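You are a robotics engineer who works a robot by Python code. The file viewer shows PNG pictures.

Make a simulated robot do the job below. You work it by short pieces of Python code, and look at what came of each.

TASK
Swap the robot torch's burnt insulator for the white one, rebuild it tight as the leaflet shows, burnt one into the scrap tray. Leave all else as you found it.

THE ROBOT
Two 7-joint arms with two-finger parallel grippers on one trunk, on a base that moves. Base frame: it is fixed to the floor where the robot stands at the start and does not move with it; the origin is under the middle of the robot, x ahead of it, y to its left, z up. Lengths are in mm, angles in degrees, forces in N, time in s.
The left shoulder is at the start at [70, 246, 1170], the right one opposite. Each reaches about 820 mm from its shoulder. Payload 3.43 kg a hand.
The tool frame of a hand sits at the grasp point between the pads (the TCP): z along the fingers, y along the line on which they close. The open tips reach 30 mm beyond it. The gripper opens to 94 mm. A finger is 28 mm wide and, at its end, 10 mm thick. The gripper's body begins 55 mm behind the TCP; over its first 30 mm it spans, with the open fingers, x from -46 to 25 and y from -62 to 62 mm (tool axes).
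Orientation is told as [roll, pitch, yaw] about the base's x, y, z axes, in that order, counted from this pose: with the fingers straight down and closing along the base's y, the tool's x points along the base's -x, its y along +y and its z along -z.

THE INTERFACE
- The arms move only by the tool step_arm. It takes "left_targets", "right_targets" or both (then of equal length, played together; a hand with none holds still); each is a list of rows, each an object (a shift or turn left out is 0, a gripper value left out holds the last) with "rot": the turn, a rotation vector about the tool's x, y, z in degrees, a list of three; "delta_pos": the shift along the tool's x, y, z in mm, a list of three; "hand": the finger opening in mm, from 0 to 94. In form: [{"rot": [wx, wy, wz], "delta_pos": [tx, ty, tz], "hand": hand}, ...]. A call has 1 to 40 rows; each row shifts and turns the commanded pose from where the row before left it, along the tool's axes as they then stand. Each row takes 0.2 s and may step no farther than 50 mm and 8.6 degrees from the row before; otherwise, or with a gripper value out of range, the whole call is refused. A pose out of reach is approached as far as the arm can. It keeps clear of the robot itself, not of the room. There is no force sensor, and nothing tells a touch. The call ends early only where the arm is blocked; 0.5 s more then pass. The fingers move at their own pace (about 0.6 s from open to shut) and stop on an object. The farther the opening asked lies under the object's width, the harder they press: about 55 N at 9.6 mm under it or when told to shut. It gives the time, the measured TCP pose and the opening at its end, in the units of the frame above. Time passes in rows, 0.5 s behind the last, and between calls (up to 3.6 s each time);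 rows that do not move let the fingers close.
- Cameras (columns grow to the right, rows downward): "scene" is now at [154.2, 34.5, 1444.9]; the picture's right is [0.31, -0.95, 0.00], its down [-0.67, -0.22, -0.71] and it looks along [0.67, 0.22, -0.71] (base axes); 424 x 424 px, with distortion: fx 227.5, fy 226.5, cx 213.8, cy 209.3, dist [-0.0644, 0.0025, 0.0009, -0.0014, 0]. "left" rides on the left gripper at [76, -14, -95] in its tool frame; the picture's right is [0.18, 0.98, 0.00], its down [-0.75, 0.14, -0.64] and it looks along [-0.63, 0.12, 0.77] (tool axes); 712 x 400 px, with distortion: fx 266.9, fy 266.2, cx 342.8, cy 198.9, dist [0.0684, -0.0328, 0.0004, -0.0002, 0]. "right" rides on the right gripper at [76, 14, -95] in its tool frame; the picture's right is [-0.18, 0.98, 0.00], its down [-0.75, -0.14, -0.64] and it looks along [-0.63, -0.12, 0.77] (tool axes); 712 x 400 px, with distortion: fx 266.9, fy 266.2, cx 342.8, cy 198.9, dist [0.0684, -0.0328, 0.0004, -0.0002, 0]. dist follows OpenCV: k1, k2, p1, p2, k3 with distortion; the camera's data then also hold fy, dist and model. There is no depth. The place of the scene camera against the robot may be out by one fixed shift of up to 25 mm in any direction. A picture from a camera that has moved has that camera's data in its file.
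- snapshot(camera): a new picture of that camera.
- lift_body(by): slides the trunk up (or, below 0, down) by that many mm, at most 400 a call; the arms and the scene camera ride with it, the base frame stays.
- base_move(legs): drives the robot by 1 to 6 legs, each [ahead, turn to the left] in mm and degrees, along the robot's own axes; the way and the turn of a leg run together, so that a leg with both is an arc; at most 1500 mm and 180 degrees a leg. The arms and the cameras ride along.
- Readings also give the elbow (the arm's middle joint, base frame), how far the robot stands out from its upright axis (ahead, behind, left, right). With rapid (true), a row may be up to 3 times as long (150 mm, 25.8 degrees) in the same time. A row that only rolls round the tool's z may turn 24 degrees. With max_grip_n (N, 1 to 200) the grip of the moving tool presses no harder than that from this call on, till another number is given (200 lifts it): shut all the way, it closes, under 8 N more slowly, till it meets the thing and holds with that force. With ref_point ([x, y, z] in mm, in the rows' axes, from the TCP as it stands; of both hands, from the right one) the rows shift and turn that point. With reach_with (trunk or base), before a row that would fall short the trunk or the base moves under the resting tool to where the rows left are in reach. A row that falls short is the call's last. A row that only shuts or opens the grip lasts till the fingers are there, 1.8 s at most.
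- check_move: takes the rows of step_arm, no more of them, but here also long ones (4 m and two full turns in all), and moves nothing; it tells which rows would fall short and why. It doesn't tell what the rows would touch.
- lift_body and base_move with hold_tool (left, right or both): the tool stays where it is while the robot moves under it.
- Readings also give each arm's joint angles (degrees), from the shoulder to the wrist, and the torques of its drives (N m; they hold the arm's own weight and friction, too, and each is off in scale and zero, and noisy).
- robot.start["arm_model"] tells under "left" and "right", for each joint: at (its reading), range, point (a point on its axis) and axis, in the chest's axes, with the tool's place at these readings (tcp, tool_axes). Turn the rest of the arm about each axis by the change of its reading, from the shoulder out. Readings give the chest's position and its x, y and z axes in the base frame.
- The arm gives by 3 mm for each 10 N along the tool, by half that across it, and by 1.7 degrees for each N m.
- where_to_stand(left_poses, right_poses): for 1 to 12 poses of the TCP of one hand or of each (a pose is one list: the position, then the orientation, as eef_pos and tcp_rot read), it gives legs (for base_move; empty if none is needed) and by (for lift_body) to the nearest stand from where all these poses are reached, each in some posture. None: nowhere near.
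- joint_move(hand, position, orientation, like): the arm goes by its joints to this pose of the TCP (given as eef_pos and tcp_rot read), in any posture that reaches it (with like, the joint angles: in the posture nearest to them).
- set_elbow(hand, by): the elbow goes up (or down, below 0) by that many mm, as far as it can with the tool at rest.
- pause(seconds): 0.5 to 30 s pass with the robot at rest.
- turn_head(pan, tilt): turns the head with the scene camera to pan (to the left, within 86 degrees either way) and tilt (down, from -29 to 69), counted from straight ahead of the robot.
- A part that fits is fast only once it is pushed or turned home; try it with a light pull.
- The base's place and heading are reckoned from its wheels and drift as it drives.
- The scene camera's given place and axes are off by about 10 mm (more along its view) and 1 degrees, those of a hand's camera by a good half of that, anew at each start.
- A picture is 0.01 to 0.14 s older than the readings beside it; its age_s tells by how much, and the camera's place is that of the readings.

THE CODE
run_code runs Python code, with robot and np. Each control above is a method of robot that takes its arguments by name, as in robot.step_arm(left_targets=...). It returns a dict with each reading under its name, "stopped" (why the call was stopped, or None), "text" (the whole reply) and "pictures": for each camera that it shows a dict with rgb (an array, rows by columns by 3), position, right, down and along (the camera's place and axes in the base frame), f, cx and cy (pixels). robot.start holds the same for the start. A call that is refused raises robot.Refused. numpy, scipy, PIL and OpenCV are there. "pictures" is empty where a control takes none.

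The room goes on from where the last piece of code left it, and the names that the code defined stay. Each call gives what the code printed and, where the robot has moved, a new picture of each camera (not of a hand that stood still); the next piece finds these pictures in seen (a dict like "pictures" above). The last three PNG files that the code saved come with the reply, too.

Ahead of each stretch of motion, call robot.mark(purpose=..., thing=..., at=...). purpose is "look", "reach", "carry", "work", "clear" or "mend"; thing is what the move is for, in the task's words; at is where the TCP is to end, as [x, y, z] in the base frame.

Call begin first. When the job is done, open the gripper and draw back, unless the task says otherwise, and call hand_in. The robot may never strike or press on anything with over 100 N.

Request:
begin()

```text
The code runs in /workdir/runs/start0.
time_s: 0.0
left_eef_pos: [388.6, 465.0, 1128.3]
left_tcp_rot: [0.0, 0.0, 0.0]
left_grip_width: 93.9
left_joint angles: [159.1, -10.0, -46.8, 108.8, 45.9, -77.1, -32.3]
left_joint torques: [8.38, -3.87, -4.34, -6.3, 0.0, -0.1, -0.07]
left_elbow: [192.5, 219.1, 1435.4]
right_eef_pos: [354.9, 47.5, 1109.1]
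right_tcp_rot: [-0.1, 0.0, 0.0]
right_grip_width: 94.0
right_joint angles: [151.6, 3.1, 58.4, 104.5, 130.1, 76.7, -134.1]
right_joint torques: [9.22, 6.05, 4.73, -6.05, -0.06, 0.05, 0.0]
right_elbow: [224.7, -236.2, 1418.8]
trunk travel left (down, up): [-750.0, 90.0]
robot x, y, heading: [2.4, -1.5, -0.0]
stands out: [445.0, 272.0, 527.0, 315.0]
chest position: [0.2, -0.6, 1170.0]
chest axes: [[1.0, 0.0, -0.0001], [0.0, 1.0, -0.0001], [0.0001, 0.0001, 1.0]]
head pan, tilt: [18.3, 45.2]
at 0 s; pictures: scene, right, left
```

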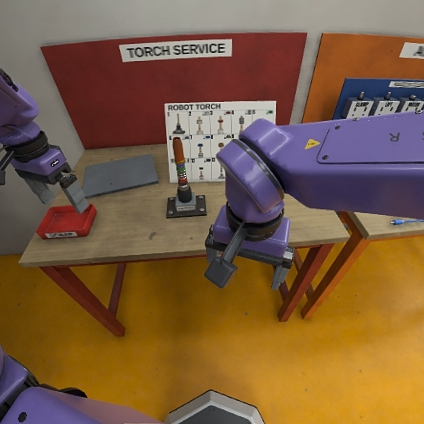

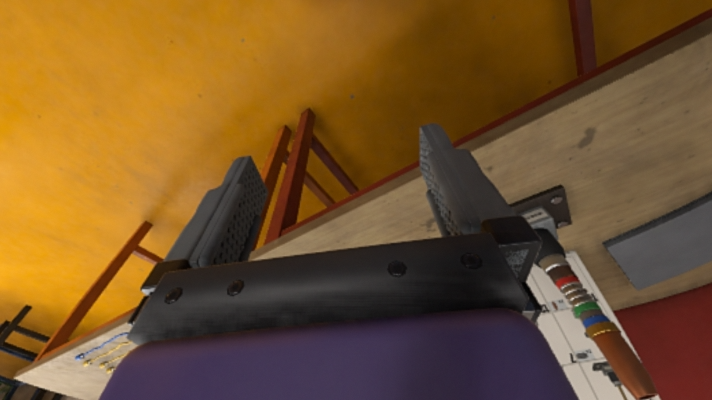

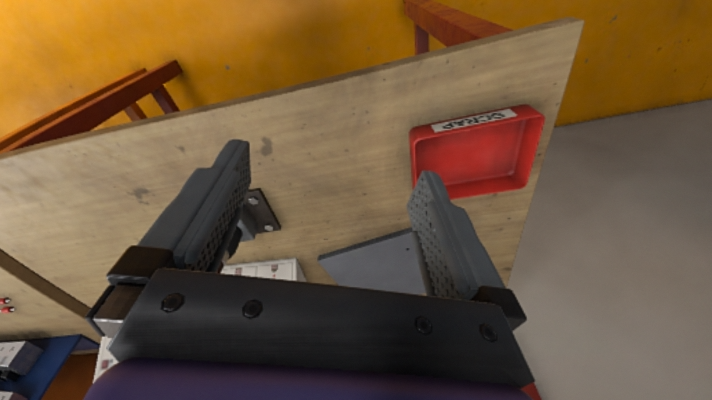

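```python
import cv2, json
from PIL import Image
def save(a,name,crop=None,s=1):
    if crop: a=a[crop[1]:crop[3],crop[0]:crop[2]]
    a=cv2.resize(a,None,fx=s,fy=s,interpolation=cv2.INTER_CUBIC)
    Image.fromarray(a).save(name)
st=robot.start
print(st.keys())
for k,v in st['pictures'].items():
    print(k,{a:b for a,b in v.items() if a!='rgb'})
print(json.dumps(st['arm_model'],default=lambda o:o.tolist()))
save(st['pictures']['scene']['rgb'],'a.png',(20,60,360,300),4)
save(st['pictures']['right']['rgb'],'b.png',(480,180,712,400),4)
```

```text
dict_keys(['stopped', 'text', 'time_s', 'left_eef_pos', 'left_tcp_rot', 'left_grip_width', 'left_joint angles', 'left_joint torques', 'left_elbow', 'right_eef_pos', 'right_tcp_rot', 'right_grip_width', 'right_joint angles', 'right_joint torques', 'right_elbow', 'trunk travel left (down, up)', 'robot x, y, heading', 'stands out', 'chest position', 'chest axes', 'head pan, tilt', 'pictures', 'arm_model'])
scene {'position': array([ 154.2,   34.5, 1444.9]), 'right': array([ 3.135e-01, -9.496e-01,  1.000e-04]), 'down': array([-0.6733, -0.2224, -0.7051]), 'along': array([ 0.6696,  0.221 , -0.7091]), 'f': 227.5, 'cx': 213.8, 'cy': 209.3, 'fy': 226.5, 'dist': array([-0.0644,  0.0025,  0.0009, -0.0014,  0.    ]), 'model': 'radial', 'age_s': 0.033}
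right {'position': array([ 278.6,   64.9, 1204.6]), 'right': array([1.838e-01, 9.830e-01, 5.000e-04]), 'down': array([ 0.7528, -0.1411,  0.643 ]), 'along': array([ 0.6321, -0.1179, -0.7659]), 'f': 266.9, 'cx': 342.8, 'cy': 198.9, 'fy': 266.2, 'dist': array([ 0.0684, -0.0328,  0.0004, -0.0002,  0.    ]), 'model': 'radial', 'age_s': 0.021}
left {'position': array([ 311.6,  450.6, 1223.2]), 'right': array([-1.825e-01,  9.832e-01,  2.000e-04]), 'down': array([0.7532, 0.1397, 0.6427]), 'along': array([ 0.632 ,  0.1174, -0.7661]), 'f': 266.9, 'cx': 342.8, 'cy': 198.9, 'fy': 266.2, 'dist': array([ 0.0684, -0.0328,  0.0004, -0.0002,  0.    ]), 'model': 'radial', 'age_s': 0.037}
{"left": {"at": [159.08, -10.03, -46.78, 108.83, 45.89, -77.15, -32.27], "range": [[-66.0, 170.0], [-23.0, 147.0], [-147.0, 147.0], [2.0, 144.0], [-164.0, 164.0], [-164.0, 164.0], [-172.0, 172.0]], "point": [[69.9, 176.9, 0.1], [69.9, 246.1, 0.1], [100.4, 231.0, 80.0], [192.0, 217.0, 262.7], [265.6, 297.7, 242.8], [387.3, 464.9, 148.2], [387.3, 465.0, 93.2]], "axis": [[0.0, -1.0, -0.0001], [-0.9341, 0.0, 0.357], [-0.3515, 0.1742, -0.9198], [-0.6382, 0.6743, 0.3716], [-0.5349, -0.7355, 0.4159], [0.4614, -0.7328, 0.5001], [-0.001, -0.0007, 1.0]], "slides": [false, false, false, false, false, false, false], "tcp": [387.5, 465.1, -41.8], "tool_axes": [[-1.0, 0.0006, -0.001], [0.0006, 1.0, 0.0007], [0.001, 0.0007, -1.0]]}, "right": {"at": [151.6, 3.06, 58.43, 104.51, 130.09, 76.69, -134.13], "range": [[-66.0, 170.0], [-23.0, 147.0], [-147.0, 147.0], [2.0, 144.0], [-164.0, 164.0], [-164.0, 164.0], [-172.0, 172.0]], "point": [[69.9, -177.2, 0.1], [69.9, -246.4, 0.0], [111.1, -251.1, 76.3], [221.6, -236.7, 248.2], [276.1, -142.3, 226.7], [355.2, 48.1, 130.7], [355.2, 48.1, 75.7]], "axis": [[0.0, -1.0, -0.0001], [0.8797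, 0.0001, -0.4755], [0.4748, -0.0535, 0.8785], [-0.7363, 0.5227, 0.4298], [0.3478, 0.8371, -0.4222], [-0.6211, 0.6033, -0.5002], [0.0005, 0.0004, -1.0]], "slides": [false, false, false, false, false, false, false], "tcp": [355.3, 48.2, -59.3], "tool_axes": [[-1.0, 0.0003, -0.0005], [0.0003, 1.0, 0.0004], [0.0005, 0.0004, -1.0]]}}
at 0 s; pictures: a.png, b.png
```

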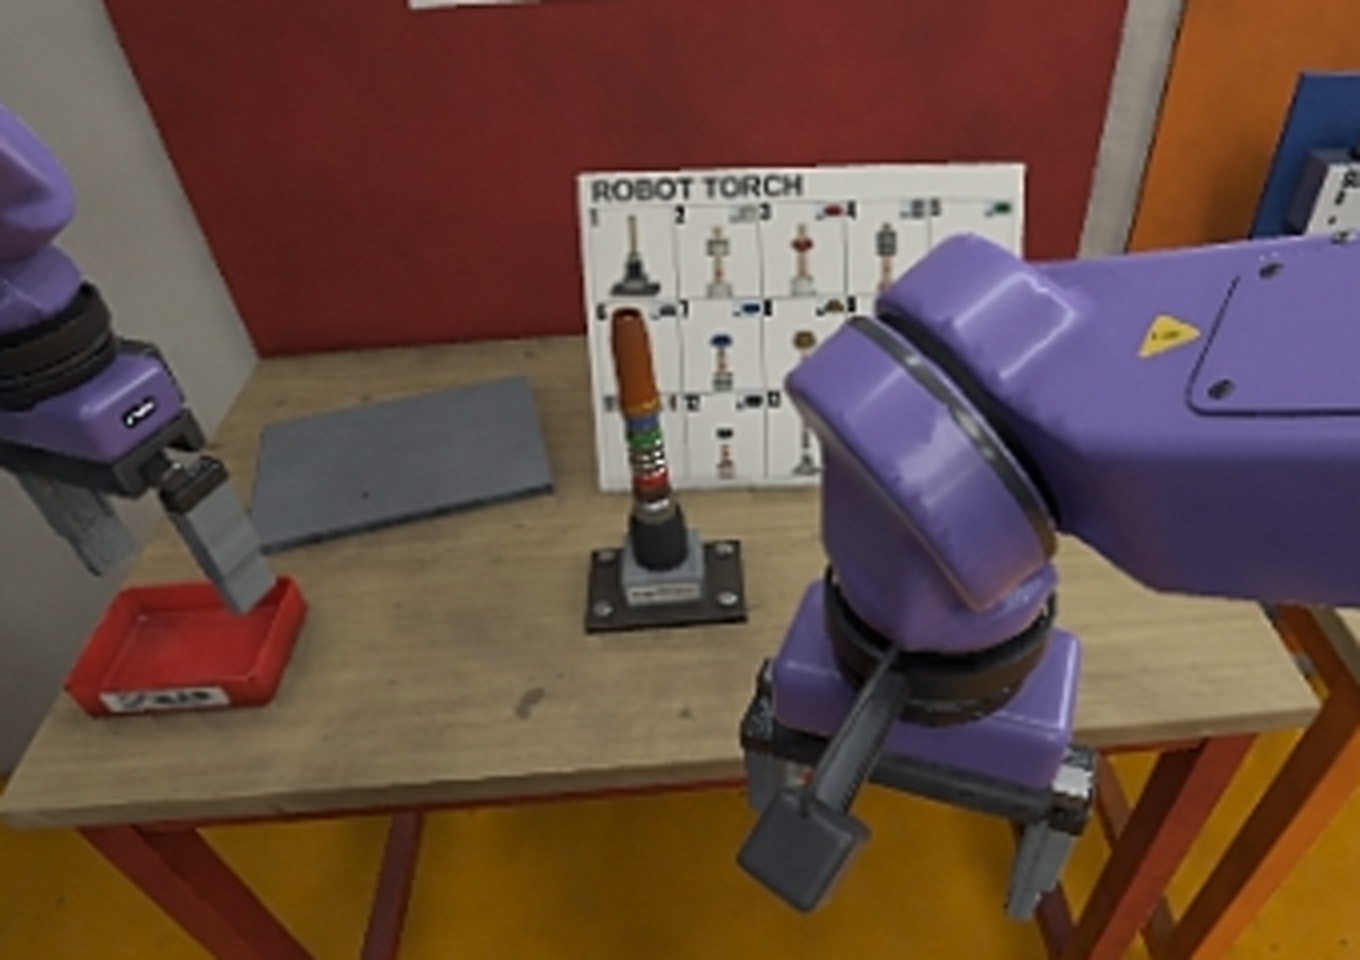

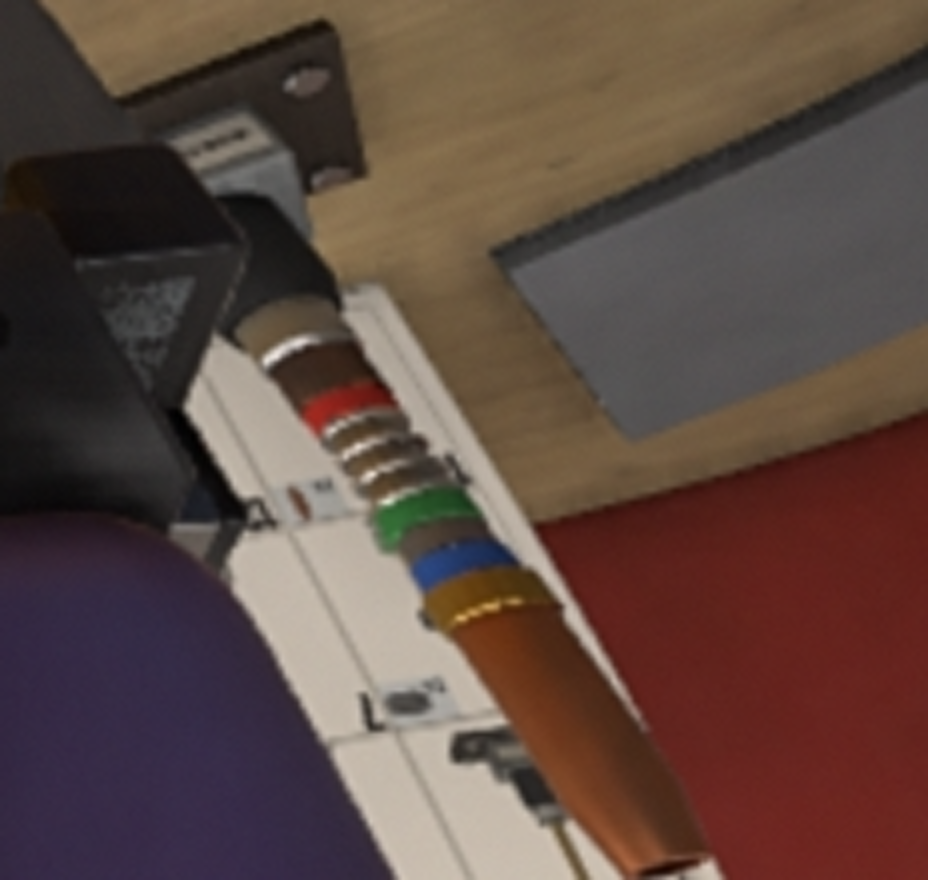

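```python
from scipy.spatial.transform import Rotation as Rot
np.set_printoptions(precision=2,suppress=True,linewidth=150)
def Kof(c): return np.array([[c['f'],0,c['cx']],[0,c.get('fy',c['f']),c['cy']],[0,0,1.]])
def Rcam(c): return np.array([c['right'],c['down'],c['along']]).T
def ray(c,uv):
    p=cv2.undistortPointsIter(np.array([[uv]],float),Kof(c),np.array(c['dist'],float),None,None,(cv2.TERM_CRITERIA_COUNT|cv2.TERM_CRITERIA_EPS,50,1e-9))[0,0]
    d=Rcam(c)@np.array([p[0],p[1],1.]); return np.array(c['position'],float),d/np.linalg.norm(d)
def proj(c,P):
    P=np.atleast_2d(np.array(P,float)); q=(P-c['position'])@Rcam(c)
    uv,_=cv2.projectPoints(q,np.zeros(3),np.zeros(3),Kof(c),np.array(c['dist'],float)); return uv[:,0]
def tri(obs):
    A=np.zeros((3,3));b=np.zeros(3);rs=[]
    for c,uv in obs:
        o,d=ray(c,uv);M=np.eye(3)-np.outer(d,d);A+=M;b+=M@o;rs.append((o,M))
    P=np.linalg.solve(A,b); return P,[round(float(np.linalg.norm(M@(P-o))),1) for o,M in rs]
def onz(c,uv,z):
    o,d=ray(c,uv); return o+d*(z-o[2])/d[2]
S,L,R_=st['pictures']['scene'],st['pictures']['left'],st['pictures']['right']
def sc(x,y): return (20+(x+.5)/4-.5,60+(y+.5)/4-.5)
def rb(x,y): return (480+(x+.5)/4-.5,180+(y+.5)/4-.5)
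print('table corner',tri([(S,sc(0,812)),(L,(584,20))]))
print('stain',tri([(S,sc(528,702)),(L,(141,194)),(R_,(587,137))]))
print('mat corner',tri([(S,sc(553,485)),(L,(318,259)),(R_,rb(495,255))]))
print('bolt FL',tri([(S,sc(602,609)),(L,(254,201)),(R_,rb(307,79))]))
print('nozzle top',tri([(S,sc(627,314)),(R_,rb(665,868))]))
print('gold',tri([(S,sc(639,405)),(R_,rb(492,595))]))
print('red',tri([(S,sc(652,482)),(R_,rb(347,405))]))
print('leaflet bl',tri([(S,sc(600,491)),(R_,rb(380,285)),(L,(296,259))]))
save(L['rgb'],'a.png',(180,60,600,320),3)
```

```text
table corner (array([306.88, 741.95, 832.51]), [1.3, 1.3])
stain (array([466.14, 289.31, 990.51]), [20.9, 51.1, 38.6])
mat corner (array([783.2 , 485.97, 858.97]), [7.3, 5.1, 12.0])
bolt FL (array([633.75, 355.57, 866.38]), [4.5, 3.9, 8.3])
nozzle top (array([ 726.88,  345.97, 1109.25]), [2.0, 2.0])
gold (array([ 724.06,  345.45, 1027.96]), [3.6, 3.6])
red (array([710.26, 334.55, 960.37]), [3.6, 3.6])
leaflet bl (array([794.57, 438.58, 857.51]), [4.7, 8.9, 4.3])
at 0 s; pictures: a.png
```

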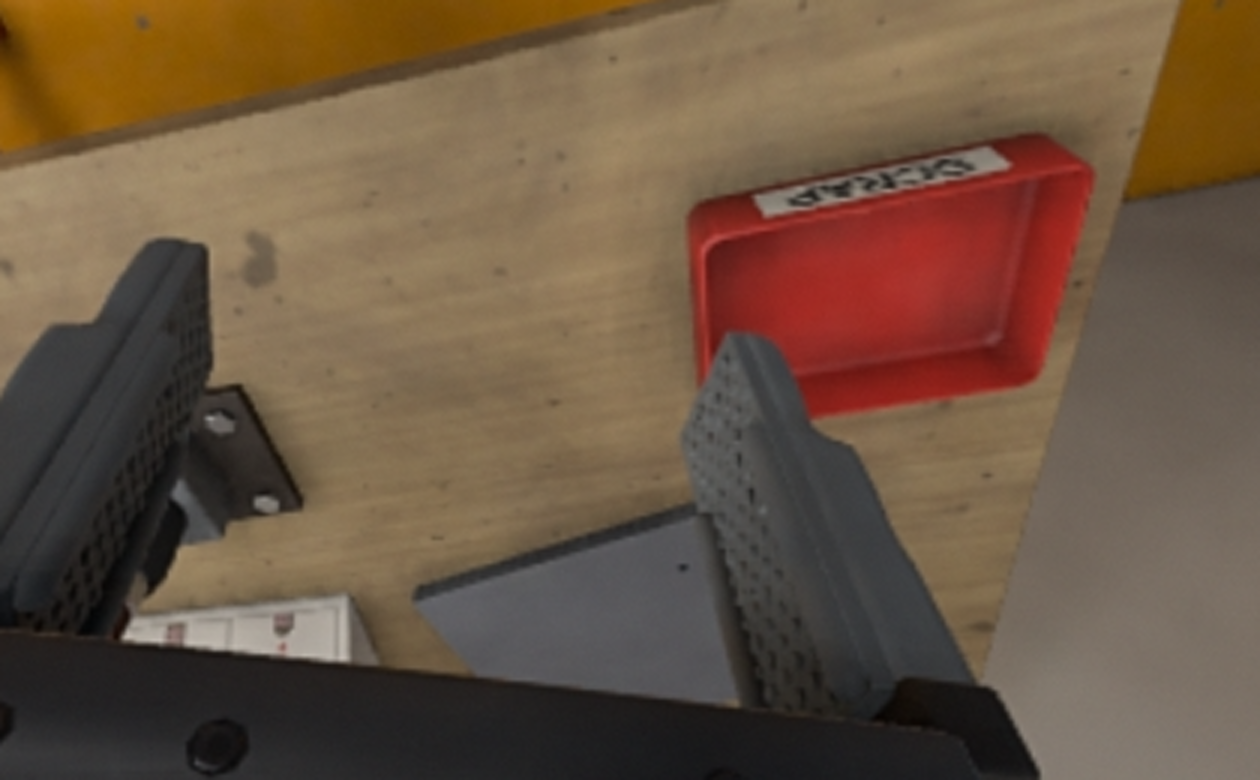

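```python
print('stain',tri([(S,sc(528,702)),(L,(266,146)),(R_,(587,137))]))
print('stain',tri([(L,(266,146)),(R_,(587,137))]))
print('bolt FL',tri([(L,(253,200.5)),(R_,rb(307,79))]))
print('bolt BL',tri([(L,(268,227.5)),(R_,rb(330,178))]))
print('mat c',tri([(L,(318,259)),(R_,rb(495,255))]))
print('leaf c',tri([(L,(296,259)),(R_,rb(380,285))]))
z=850
for n,p in dict(cornerL=sc(0,812),cornerR=sc(1318,705),mid=sc(600,770),backL=sc(260,358),matFR=sc(553,485),matBR=sc(527,378),matBL=sc(262,428),matFL=sc(245,548),plFL=sc(585,630),plFR=sc(746,621),plBR=sc(740,541),plBL=sc(592,549),lfBL=sc(600,491),lfB2=sc(815,485),trayFL=sc(85,715),trayFR=sc(270,705)).items(): print(n,onz(S,p,z))
for p in [(584,20),(300,85),(10,152)]: print(onz(L,p,z))
for p in [(700,20),(420,170),(260,250)]: print(onz(R_,p,z))
```

```text
stain (array([529.15, 372.8 , 853.16]), [4.3, 3.9, 7.7])
stain (array([528.53, 371.97, 850.61]), [5.6, 5.6])
bolt FL (array([630.1 , 353.74, 866.47]), [5.8, 5.8])
bolt BL (array([691.54, 379.77, 868.06]), [5.8, 5.8])
mat c (array([778.17, 484.33, 858.17]), [8.4, 8.4])
leaf c (array([790.51, 437.82, 857.54]), [6.5, 6.5])
cornerL [303.37 720.53 850.  ]
cornerR [ 739.09 -254.99  850.  ]
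mid [493.52 291.27 850.  ]
backL [926.6  994.79 850.  ]
matFR [803.73 498.22 850.  ]
matBR [985.12 632.12 850.  ]
matBL [796.18 878.28 850.  ]
matFL [618.06 746.46 850.  ]
plFL [624.71 370.06 850.  ]
plFR [680.31 237.23 850.  ]
plBR [781.05 279.45 850.  ]
plBL [724.75 412.9  850.  ]
lfBL [809.89 446.07 850.  ]
lfB2 [890.03 234.8  850.  ]
trayFL [400.83 731.57 850.  ]
trayFR [462.66 584.39 850.  ]
[306.12 729.89 850.  ]
[434.76 415.59 850.  ]
[619.65 -16.54 850.  ]
[386.12 453.55 850.  ]
[534.91 141.32 850.  ]
[ 674.56 -181.37  850.  ]
at 0 s; pictures: none, as the robot has not moved
```

```python
R0=np.diag([-1.,1,-1])
def rpy2R(r): return Rot.from_euler('xyz',r,degrees=True).as_matrix()@R0
def R2rpy(R): return Rot.from_matrix(R@R0.T).as_euler('xyz',degrees=True)
last=dict(st)
def upd(r):
    global last
    for k,v in r.items():
        if k!='pictures': last[k]=v
    return r
def show(r):
    for k in ['stopped','time_s','left_eef_pos','left_tcp_rot','left_grip_width','left_joint angles','right_eef_pos','right_tcp_rot','right_grip_width','right_joint angles','robot x, y, heading','chest position']:
        if k in r: print(k,r[k])
robot.mark(purpose='reach',thing='robot torch',at=[380,655,1128])
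r=upd(robot.base_move(legs=[[40,23.5],[190,0]]))
print(r['text'])
r=upd(robot.turn_head(pan=0,tilt=45))
print(r['text'])
```

```text
time_s: 3.2
left_eef_pos: [389.1, 662.4, 1125.9]
left_tcp_rot: [0.0, 0.0, 22.9]
left_grip_width: 93.9
left_joint angles: [159.1, -10.0, -46.8, 108.8, 45.8, -77.1, -32.2]
left_joint torques: [8.21, -3.79, -4.63, -6.79, -0.03, -0.19, -0.02]
left_elbow: [300.5, 357.2, 1434.2]
right_eef_pos: [523.4, 266.4, 1109.6]
right_tcp_rot: [0.1, 0.1, 22.9]
right_grip_width: 94.0
right_joint angles: [151.5, 3.1, 58.5, 104.5, 130.0, 76.7, -134.1]
right_joint torques: [9.22, 5.84, 4.99, -6.22, 0.0, 0.17, -0.06]
right_elbow: [509.2, -49.4, 1419.3]
trunk travel left (down, up): [-750.0, 90.0]
robot x, y, heading: [212.5, 81.9, 22.9]
stands out: [448.0, 272.0, 527.0, 315.0]
chest position: [213.2, 84.1, 1169.6]
chest axes: [[0.9208, 0.3901, -0.0022], [-0.3901, 0.9208, -0.0003], [0.0019, 0.0012, 1.0]]
head pan, tilt: [18.3, 45.1]
time_s: 4.4
left_eef_pos: [387.3, 662.0, 1127.1]
left_tcp_rot: [0.0, -0.1, 22.9]
left_grip_width: 93.9
left_joint angles: [159.1, -10.0, -46.8, 108.8, 45.8, -77.1, -32.2]
left_joint torques: [8.37, -3.91, -4.32, -6.51, -0.02, -0.1, -0.09]
left_elbow: [300.5, 357.2, 1434.2]
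right_eef_pos: [521.3, 265.3, 1109.9]
right_tcp_rot: [0.0, 0.0, 23.0]
right_grip_width: 94.0
right_joint angles: [151.5, 3.1, 58.5, 104.5, 130.0, 76.7, -134.1]
right_joint torques: [9.2, 5.95, 4.77, -6.1, -0.05, 0.08, -0.02]
right_elbow: [509.2, -49.4, 1419.3]
trunk travel left (down, up): [-750.0, 90.0]
robot x, y, heading: [212.4, 81.9, 22.9]
stands out: [445.0, 272.0, 527.0, 315.0]
chest position: [212.3, 82.6, 1169.9]
chest axes: [[0.9207, 0.3903, -0.0002], [-0.3903, 0.9207, -0.0002], [0.0001, 0.0003, 1.0]]
head pan, tilt: [0.0, 44.9]
at 4 s; pictures: scene, right, left
```

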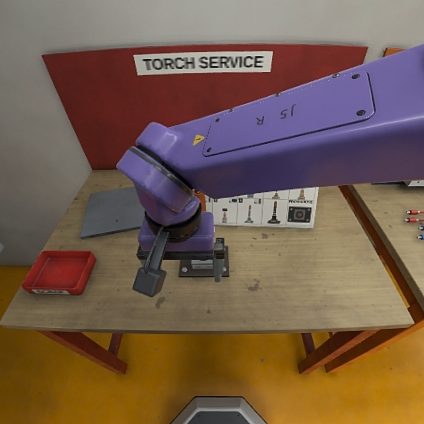

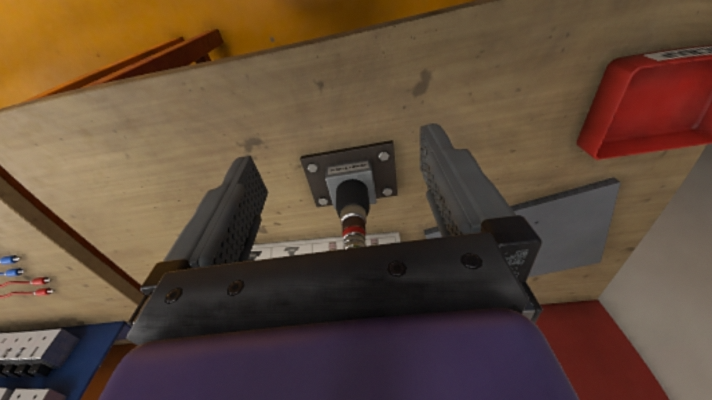

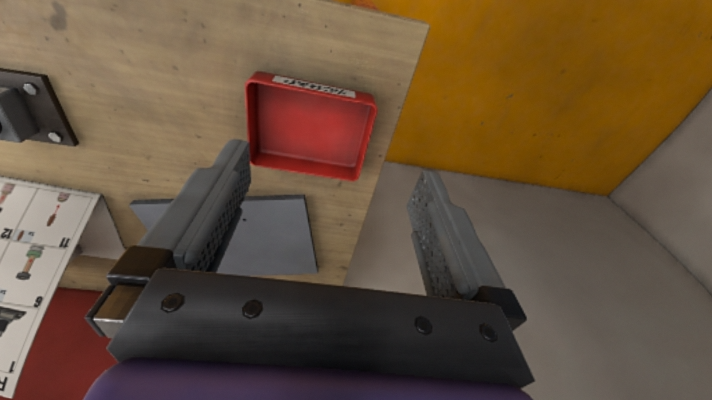

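```python
P1=dict(seen)
save(seen['scene']['rgb'],'a.png',(150,150,424,340),5)
save(seen['left']['rgb'],'b.png',(0,150,200,400),4)
save(seen['right']['rgb'],'c.png',(240,120,440,270),6)
```

```text
at 4 s; pictures: a.png, b.png, c.png
```

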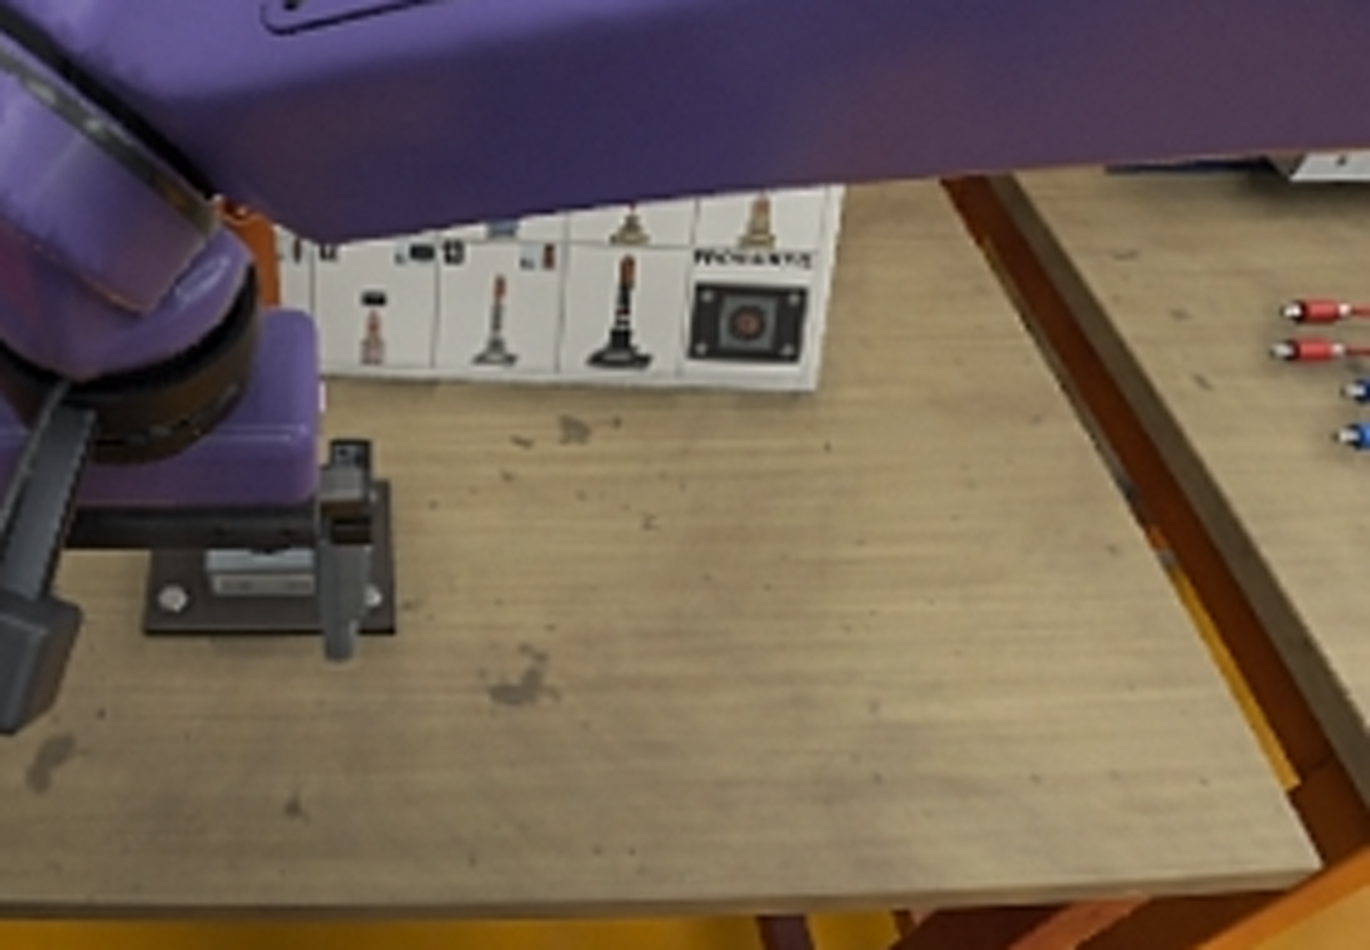

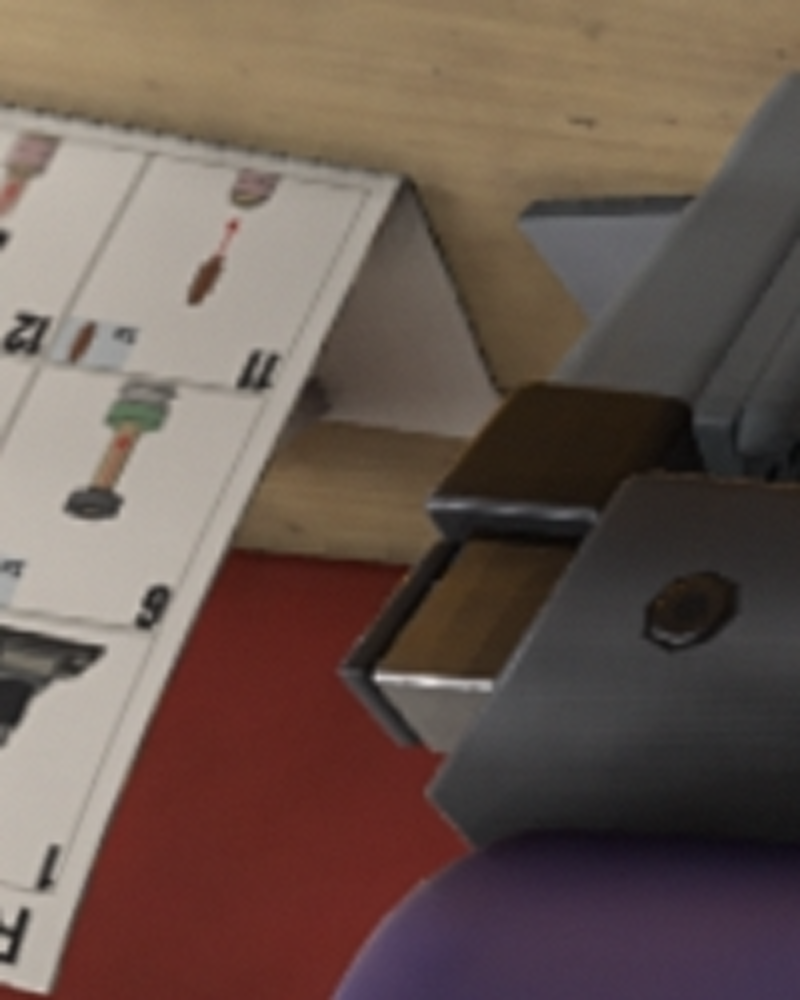

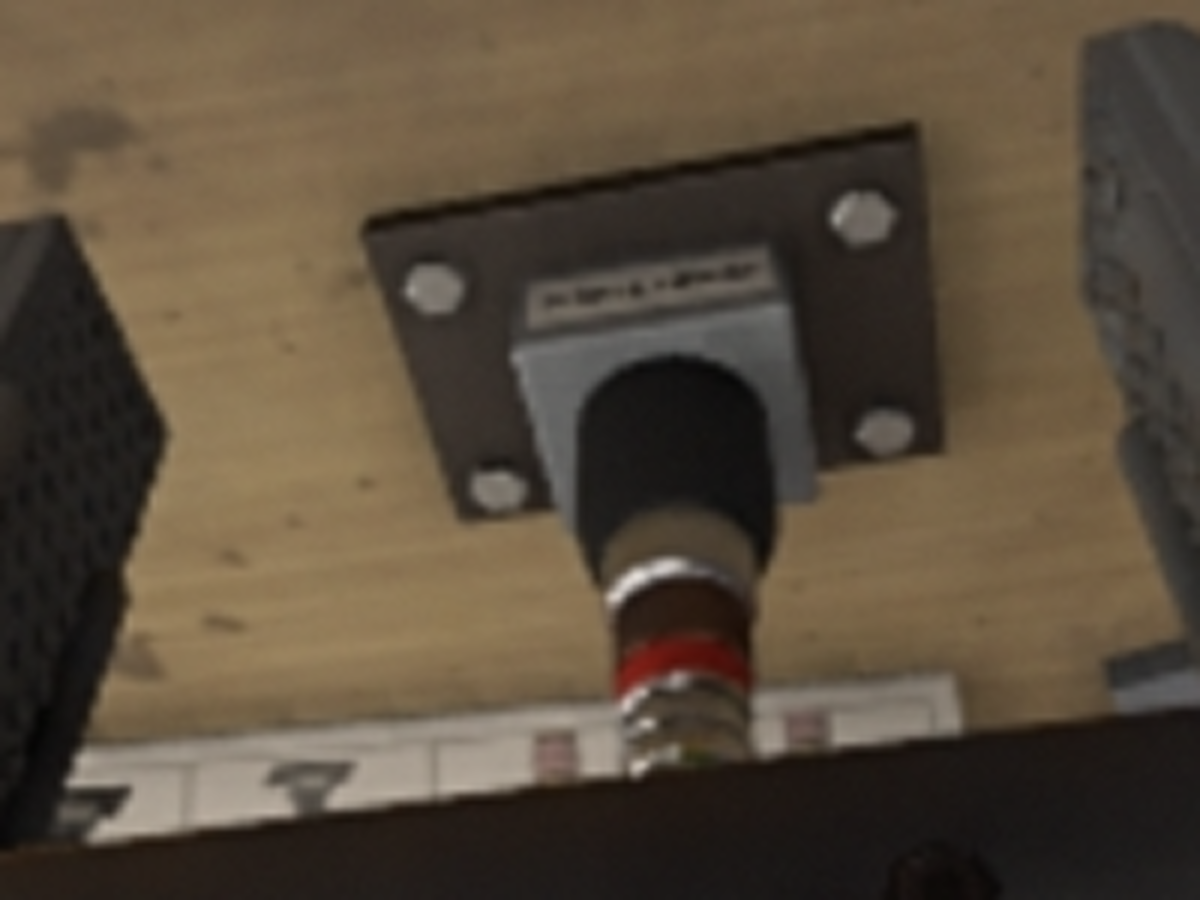

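```python
HD=22.9
RT=Rot.from_euler('z',HD,degrees=True).as_matrix(); OT=np.array([212.4,81.9,0])
def W(p): return OT+RT@np.array(p,float)
def T(p): return (np.array(p,float)-OT)@RT
def cz(crop,s): return lambda x,y:(crop[0]+(x+.5)/s-.5,crop[1]+(y+.5)/s-.5)
def triT(obs):
    P,e=tri(obs); return T(P),e
S1,L1,R1=P1['scene'],P1['left'],P1['right']
a=cz((150,150),5);b=cz((0,150),4);c=cz((240,120),6)
print('boltFL',triT([(R1,c(862,218)),(L1,(29.5,88.5)),(S1,a(172,598))]))
print('boltFL hands',triT([(R1,c(862,218)),(L1,(29.5,88.5))]))
print('boltBL',triT([(R1,c(884,432)),(L1,(55,137))]))
for p in [(862,218),(884,432),(436,288),(498,489)]: print(T(onz(R1,c(*p),864)))
print('leaf BL',triT([(R1,c(952,675)),(L1,b(403,176))]))
print('leaf TL',triT([(S,sc(578,173)),(L1,b(53,992))]))
print('leaf BR',T(onz(S1,a(815,391),850)), T(onz(S1,a(320,378),850)))
print('foot back',T(onz(L1,b(500,395),850)))
print('nozzle top',T([726.88,345.97,1109.25]))
for p in [(82,238),(88,193)]: print('mat',T(onz(S1,p,857)))
for p in [(131,203),(305,197),(318,271)]: print('mat',T(onz(L1,p,857)))
for p in [(247,80),(376,107),(359,180),(250,163)]: print('tray',T(onz(L1,p,880)))
for p in [(92,170),(340,180),(413,322),(0,323)]: print('table',T(onz(S1,p,850)))
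```

```text
boltFL (array([493.62,  85.43, 867.18]), [5.7, 4.1, 1.6])
boltFL hands (array([492.94,  85.41, 866.76]), [4.9, 4.9])
boltBL (array([562.47,  85.65, 864.98]), [5.2, 5.2])
[488.86  85.76 864.  ]
[556.6   85.85 864.  ]
[489.38 -21.43 864.  ]
[557.14 -21.49 864.  ]
leaf BL (array([674.  ,  99.75, 854.4 ]), [4.7, 4.7])
leaf TL (array([ 826.14,   94.42, 1124.45]), [5.1, 5.1])
leaf BR [ 665.   -342.25  850.  ] [677.49   1.4  850.  ]
foot back [836.09  85.9  850.  ]
nozzle top [ 576.69   43.06 1109.25]
mat [613.56 436.66 857.  ]
mat [841.92 507.05 857.  ]
mat [691.45 142.11 857.  ]
mat [620.79 440.42 857.  ]
mat [836.61 491.37 857.  ]
tray [430.9  355.69 880.  ]
tray [432.92 517.04 880.  ]
tray [550.38 521.6  880.  ]
tray [550.41 354.36 880.  ]
table [1012.18  559.84  850.  ]
table [ 938.87 -551.66  850.  ]
table [ 339.98 -519.15  850.  ]
table [336.01 555.17 850.  ]
at 4 s; pictures: none, as the robot has not moved
```

```python
from scipy.interpolate import CubicSpline, PchipInterpolator
from scipy.spatial.transform import Slerp
def ori(az,tilt,roll=0):
    "tool axes in table frame"
    return Rot.from_euler('z',az,degrees=True).as_matrix()@Rot.from_euler('y',-(90-tilt),degrees=True).as_matrix()@R0@Rot.from_euler('z',roll,degrees=True).as_matrix()
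def meas(h): return T(last[h+'_eef_pos']), RT.T@rpy2R(last[h+'_tcp_rot'])
cmd={h:meas(h) for h in ('left','right')}
grip={'left':94.,'right':94.}
def dense(start,wps,rnd=0):
    "wps: list of (p,R); polyline with rounded corners, densely sampled"
    ps=[np.array(start[0],float)]+[np.array(w[0],float) for w in wps]; Rs=[start[1]]+[w[1] for w in wps]
    P=[];Q=[];I=[]
    for i in range(len(wps)):
        rv=Rot.from_matrix(Rs[i].T@Rs[i+1]).as_rotvec()
        n=max(2,int(max(np.linalg.norm(ps[i+1]-ps[i]),np.degrees(np.linalg.norm(rv))*5.8)/0.5))
        for t in np.arange(n)/n:
            P.append(ps[i]+(ps[i+1]-ps[i])*t);Q.append(Rs[i]@Rot.from_rotvec(rv*t).as_matrix());I.append(i+t)
    P.append(ps[-1]);Q.append(Rs[-1]);I.append(len(wps))
    P=np.array(P);Q=np.array(Q)
    if rnd>0 and len(wps)>1:
        k=int(rnd/0.5);N=len(P);cP=np.vstack([np.zeros(3),np.cumsum(P,0)]);cQ=np.concatenate([np.zeros((1,3,3)),np.cumsum(Q,0)])
        P2=P.copy();Q2=Q.copy()
        for j in range(N):
            w=min(k,j,N-1-j);P2[j]=(cP[j+w+1]-cP[j-w])/(2*w+1);u,_,vt=np.linalg.svd(cQ[j+w+1]-cQ[j-w]);Q2[j]=u@vt
        P,Q=P2,Q2
    return P,Q,np.array(I)
def plan(h,wps,v=40,rnd=30,g=None,start=None,gspan=(0,1),ease=True):
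    "poses per row; v = top step in mm per row"
    P,Q,I=dense(start or cmd[h],wps,rnd); N=len(P)-1; Ltot=N*0.5
    if ease:
        n=max(1,int(np.ceil(Ltot/v+1.4))) if Ltot>v*0.3 else 1
        w=np.minimum(1,np.minimum((np.arange(n)+1)/2.0,(n-np.arange(n))/2.5)); 
    else:
        n=max(1,int(np.ceil(Ltot/v))); w=np.ones(n)
    s=np.cumsum(w)/w.sum(); out=[]
    for t in s:
        j=int(round(t*N)); gg=None
        if g is not None: gg=grip[h]+(g-grip[h])*float(np.clip((t-gspan[0])/(gspan[1]-gspan[0]),0,1))
        out.append((P[j],Q[j],gg))
    return out
def torows(h,poses):
    p,R=cmd[h];rows=[]
    for q,Q,g in poses:
        r={'delta_pos':[float(x) for x in R.T@(q-p)],'rot':[float(x) for x in Rot.from_matrix(R.T@Q).as_rotvec(degrees=True)]}
        if g is not None: r['hand']=float(np.clip(g,0,94))
        rows.append(r);p,R=q,Q
    return rows
def check(h,poses):
    r=robot.check_move(**{h+'_targets':torows(h,poses)}); print(r['text']); return r
def rep(h):
    p,R=meas(h); e=Rot.from_matrix(cmd[h][1].T@R).as_rotvec(degrees=True)
    print(h,'t',last['time_s'],'pos',p,'err',p-cmd[h][0],'roterr',e,'grip',last[h+'_grip_width'],'q',last[h+'_joint angles'],'tq',last[h+'_joint torques'])
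def run(quiet=False,kw={},**hp):
    n=max(len(v) for v in hp.values())
    for h in hp: hp[h]=list(hp[h])+[(hp[h][-1][0],hp[h][-1][1],None)]*(n-len(hp[h]))
    for i in range(0,n,40):
        r=upd(robot.step_arm(**{h+'_targets':torows(h,hp[h][i:i+40]) for h in hp},**kw))
        for h in hp:
            ch=hp[h][i:i+40];cmd[h]=(np.array(ch[-1][0],float),ch[-1][1])
            for c_ in ch:
                if c_[2] is not None: grip[h]=c_[2]
        if r['stopped']:
            print('STOPPED',r['stopped']);print(r['text'][:600])
            for h in hp: rep(h);cmd[h]=meas(h)
            return r
    if not quiet:
        for h in hp: rep(h)
    return r
def mark(purpose,thing,p): robot.mark(purpose=purpose,thing=thing,at=[float(x) for x in W(p)])
print(cmd)
Rl=ori(0,48); cam=np.array([570,-125,1150.]); tcp=cam-Rl@np.array([76,14,-95.]); print(tcp)
ps=plan('right',[([430,-110,1140],ori(0,75)),(tcp,Rl)],rnd=60)
print(len(ps)); check('right',ps)
```

```text
{'left': (array([ 386.85,  466.32, 1127.1 ]), array([[-1.,  0.,  0.],
       [-0.,  1.,  0.],
       [-0., -0., -1.]])), 'right': (array([ 355.92,   48.75, 1109.9 ]), array([[-1., -0.,  0.],
       [-0.,  1.,  0.],
       [ 0.,  0., -1.]]))}
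[ 690.05 -139.   1130.26]
13
every row is in reach
at 4 s; pictures: scene
```

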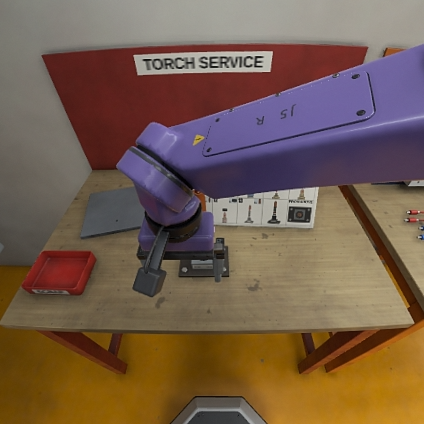

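```python
Rl=ori(0,56); cam=np.array([585,-135,1125.]); tcp=cam-Rl@np.array([76,14,-95.]); print(tcp)
ps=plan('right',[([430,-120,1130],ori(0,78)),(tcp,Rl)],rnd=60)
mark('look','leaflet',tcp)
r=run(right=ps)
P2={k:robot.snapshot(camera=k)['pictures'][k] for k in ('right','scene')}
save(P2['right']['rgb'][::-1,::-1],'a.png',(0,100,712,400),2.5)
save(P2['scene']['rgb'],'b.png',(60,100,380,340),4)
```

```text
[ 701.13 -149.   1088.74]
right t 7.6 pos [ 699.51 -150.13 1090.2 ] err [-1.62 -1.13  1.46] roterr [0.01 0.3  0.17] grip 94.0 q [126.2, 18.3, 43.9, 73.2, 94.2, 56.0, -148.2] tq [16.74, 0.12, 7.02, -5.47, -0.47, -0.44, 0.03]
at 8 s; pictures: scene, right, a.png, b.png
```

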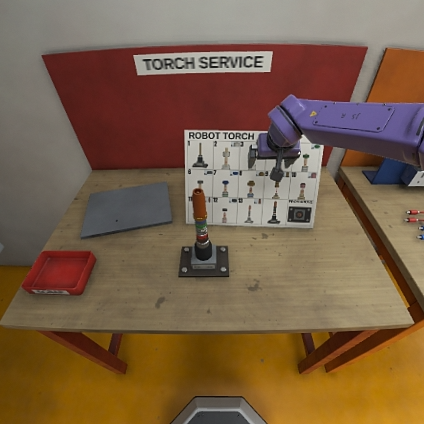

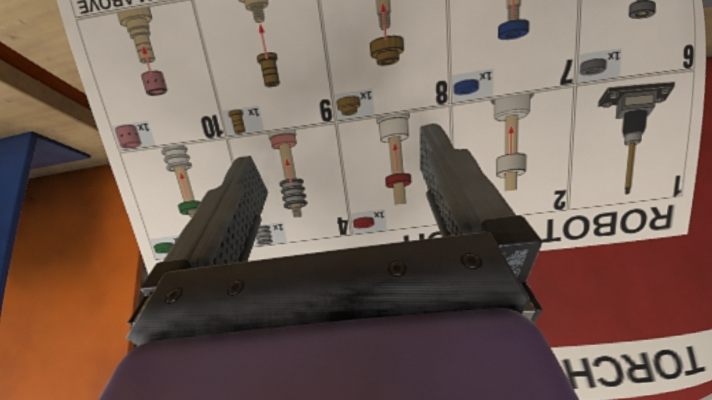

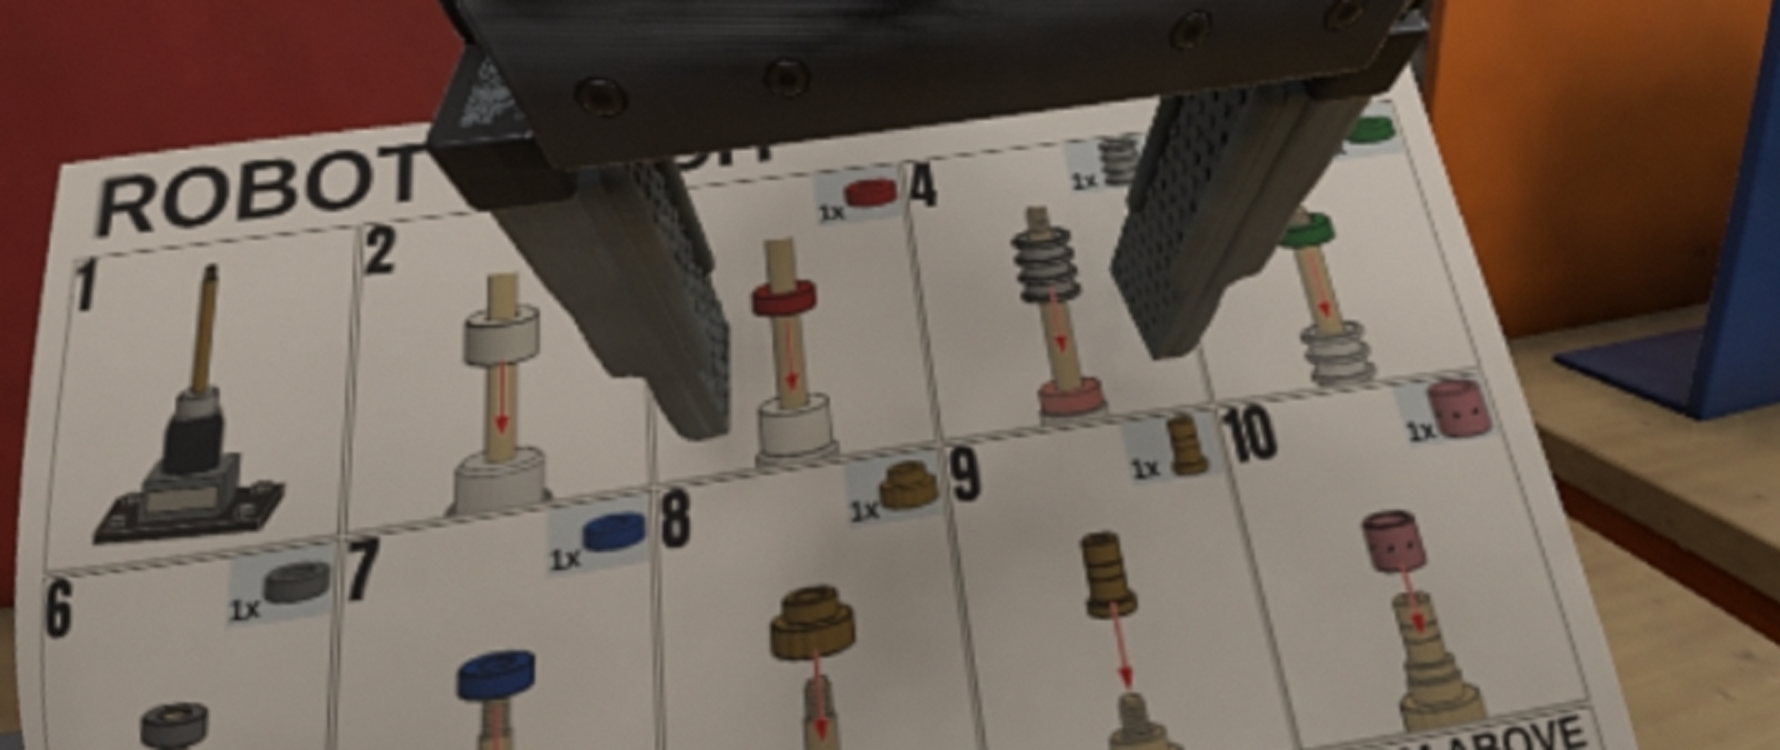

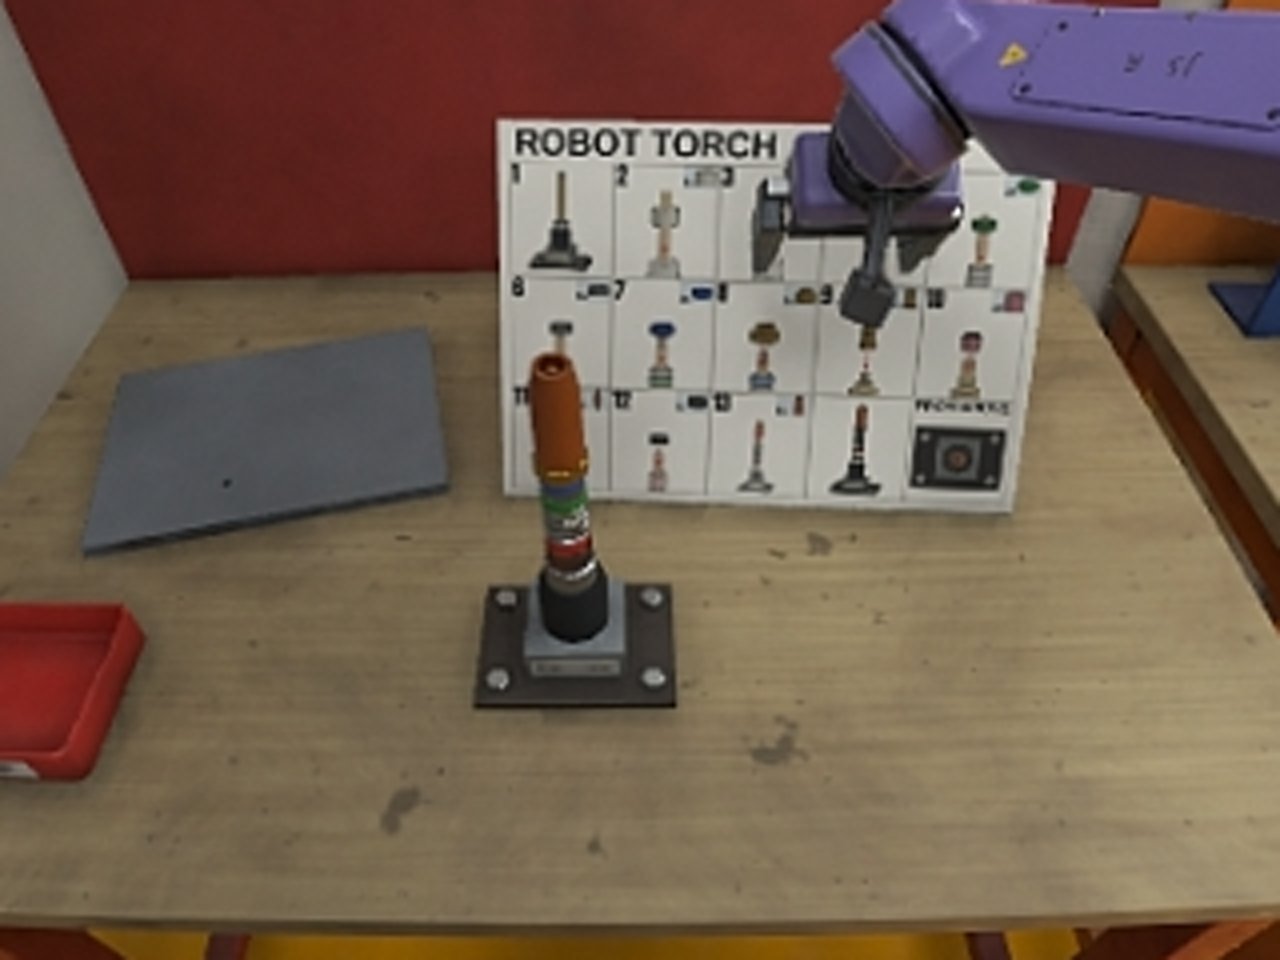

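```python
save(P2['right']['rgb'][::-1,::-1],'c.png',(200,180,620,400),4)
Rl=ori(0,56); cam=np.array([545,-135,1010.]); tcp=cam-Rl@np.array([76,14,-95.]); print(tcp)
ps=plan('right',[(tcp,Rl)])
mark('look','leaflet',tcp)
r=run(right=ps)
P3={k:robot.snapshot(camera=k)['pictures'][k] for k in ('right','scene')}
save(P3['right']['rgb'][::-1,::-1],'a.png',(0,100,712,400),2.5)
```

```text
[ 661.13 -149.    973.74]
right t 9.3 pos [ 661.02 -150.8   975.2 ] err [-0.11 -1.8   1.46] roterr [0.11 0.   0.17] grip 94.0 q [122.5, 18.3, 35.9, 86.5, 81.9, 41.2, -122.9] tq [16.07, 0.27, 6.84, -4.55, -0.36, -0.17, -0.06]
at 9 s; pictures: scene, right, c.png, a.png
```

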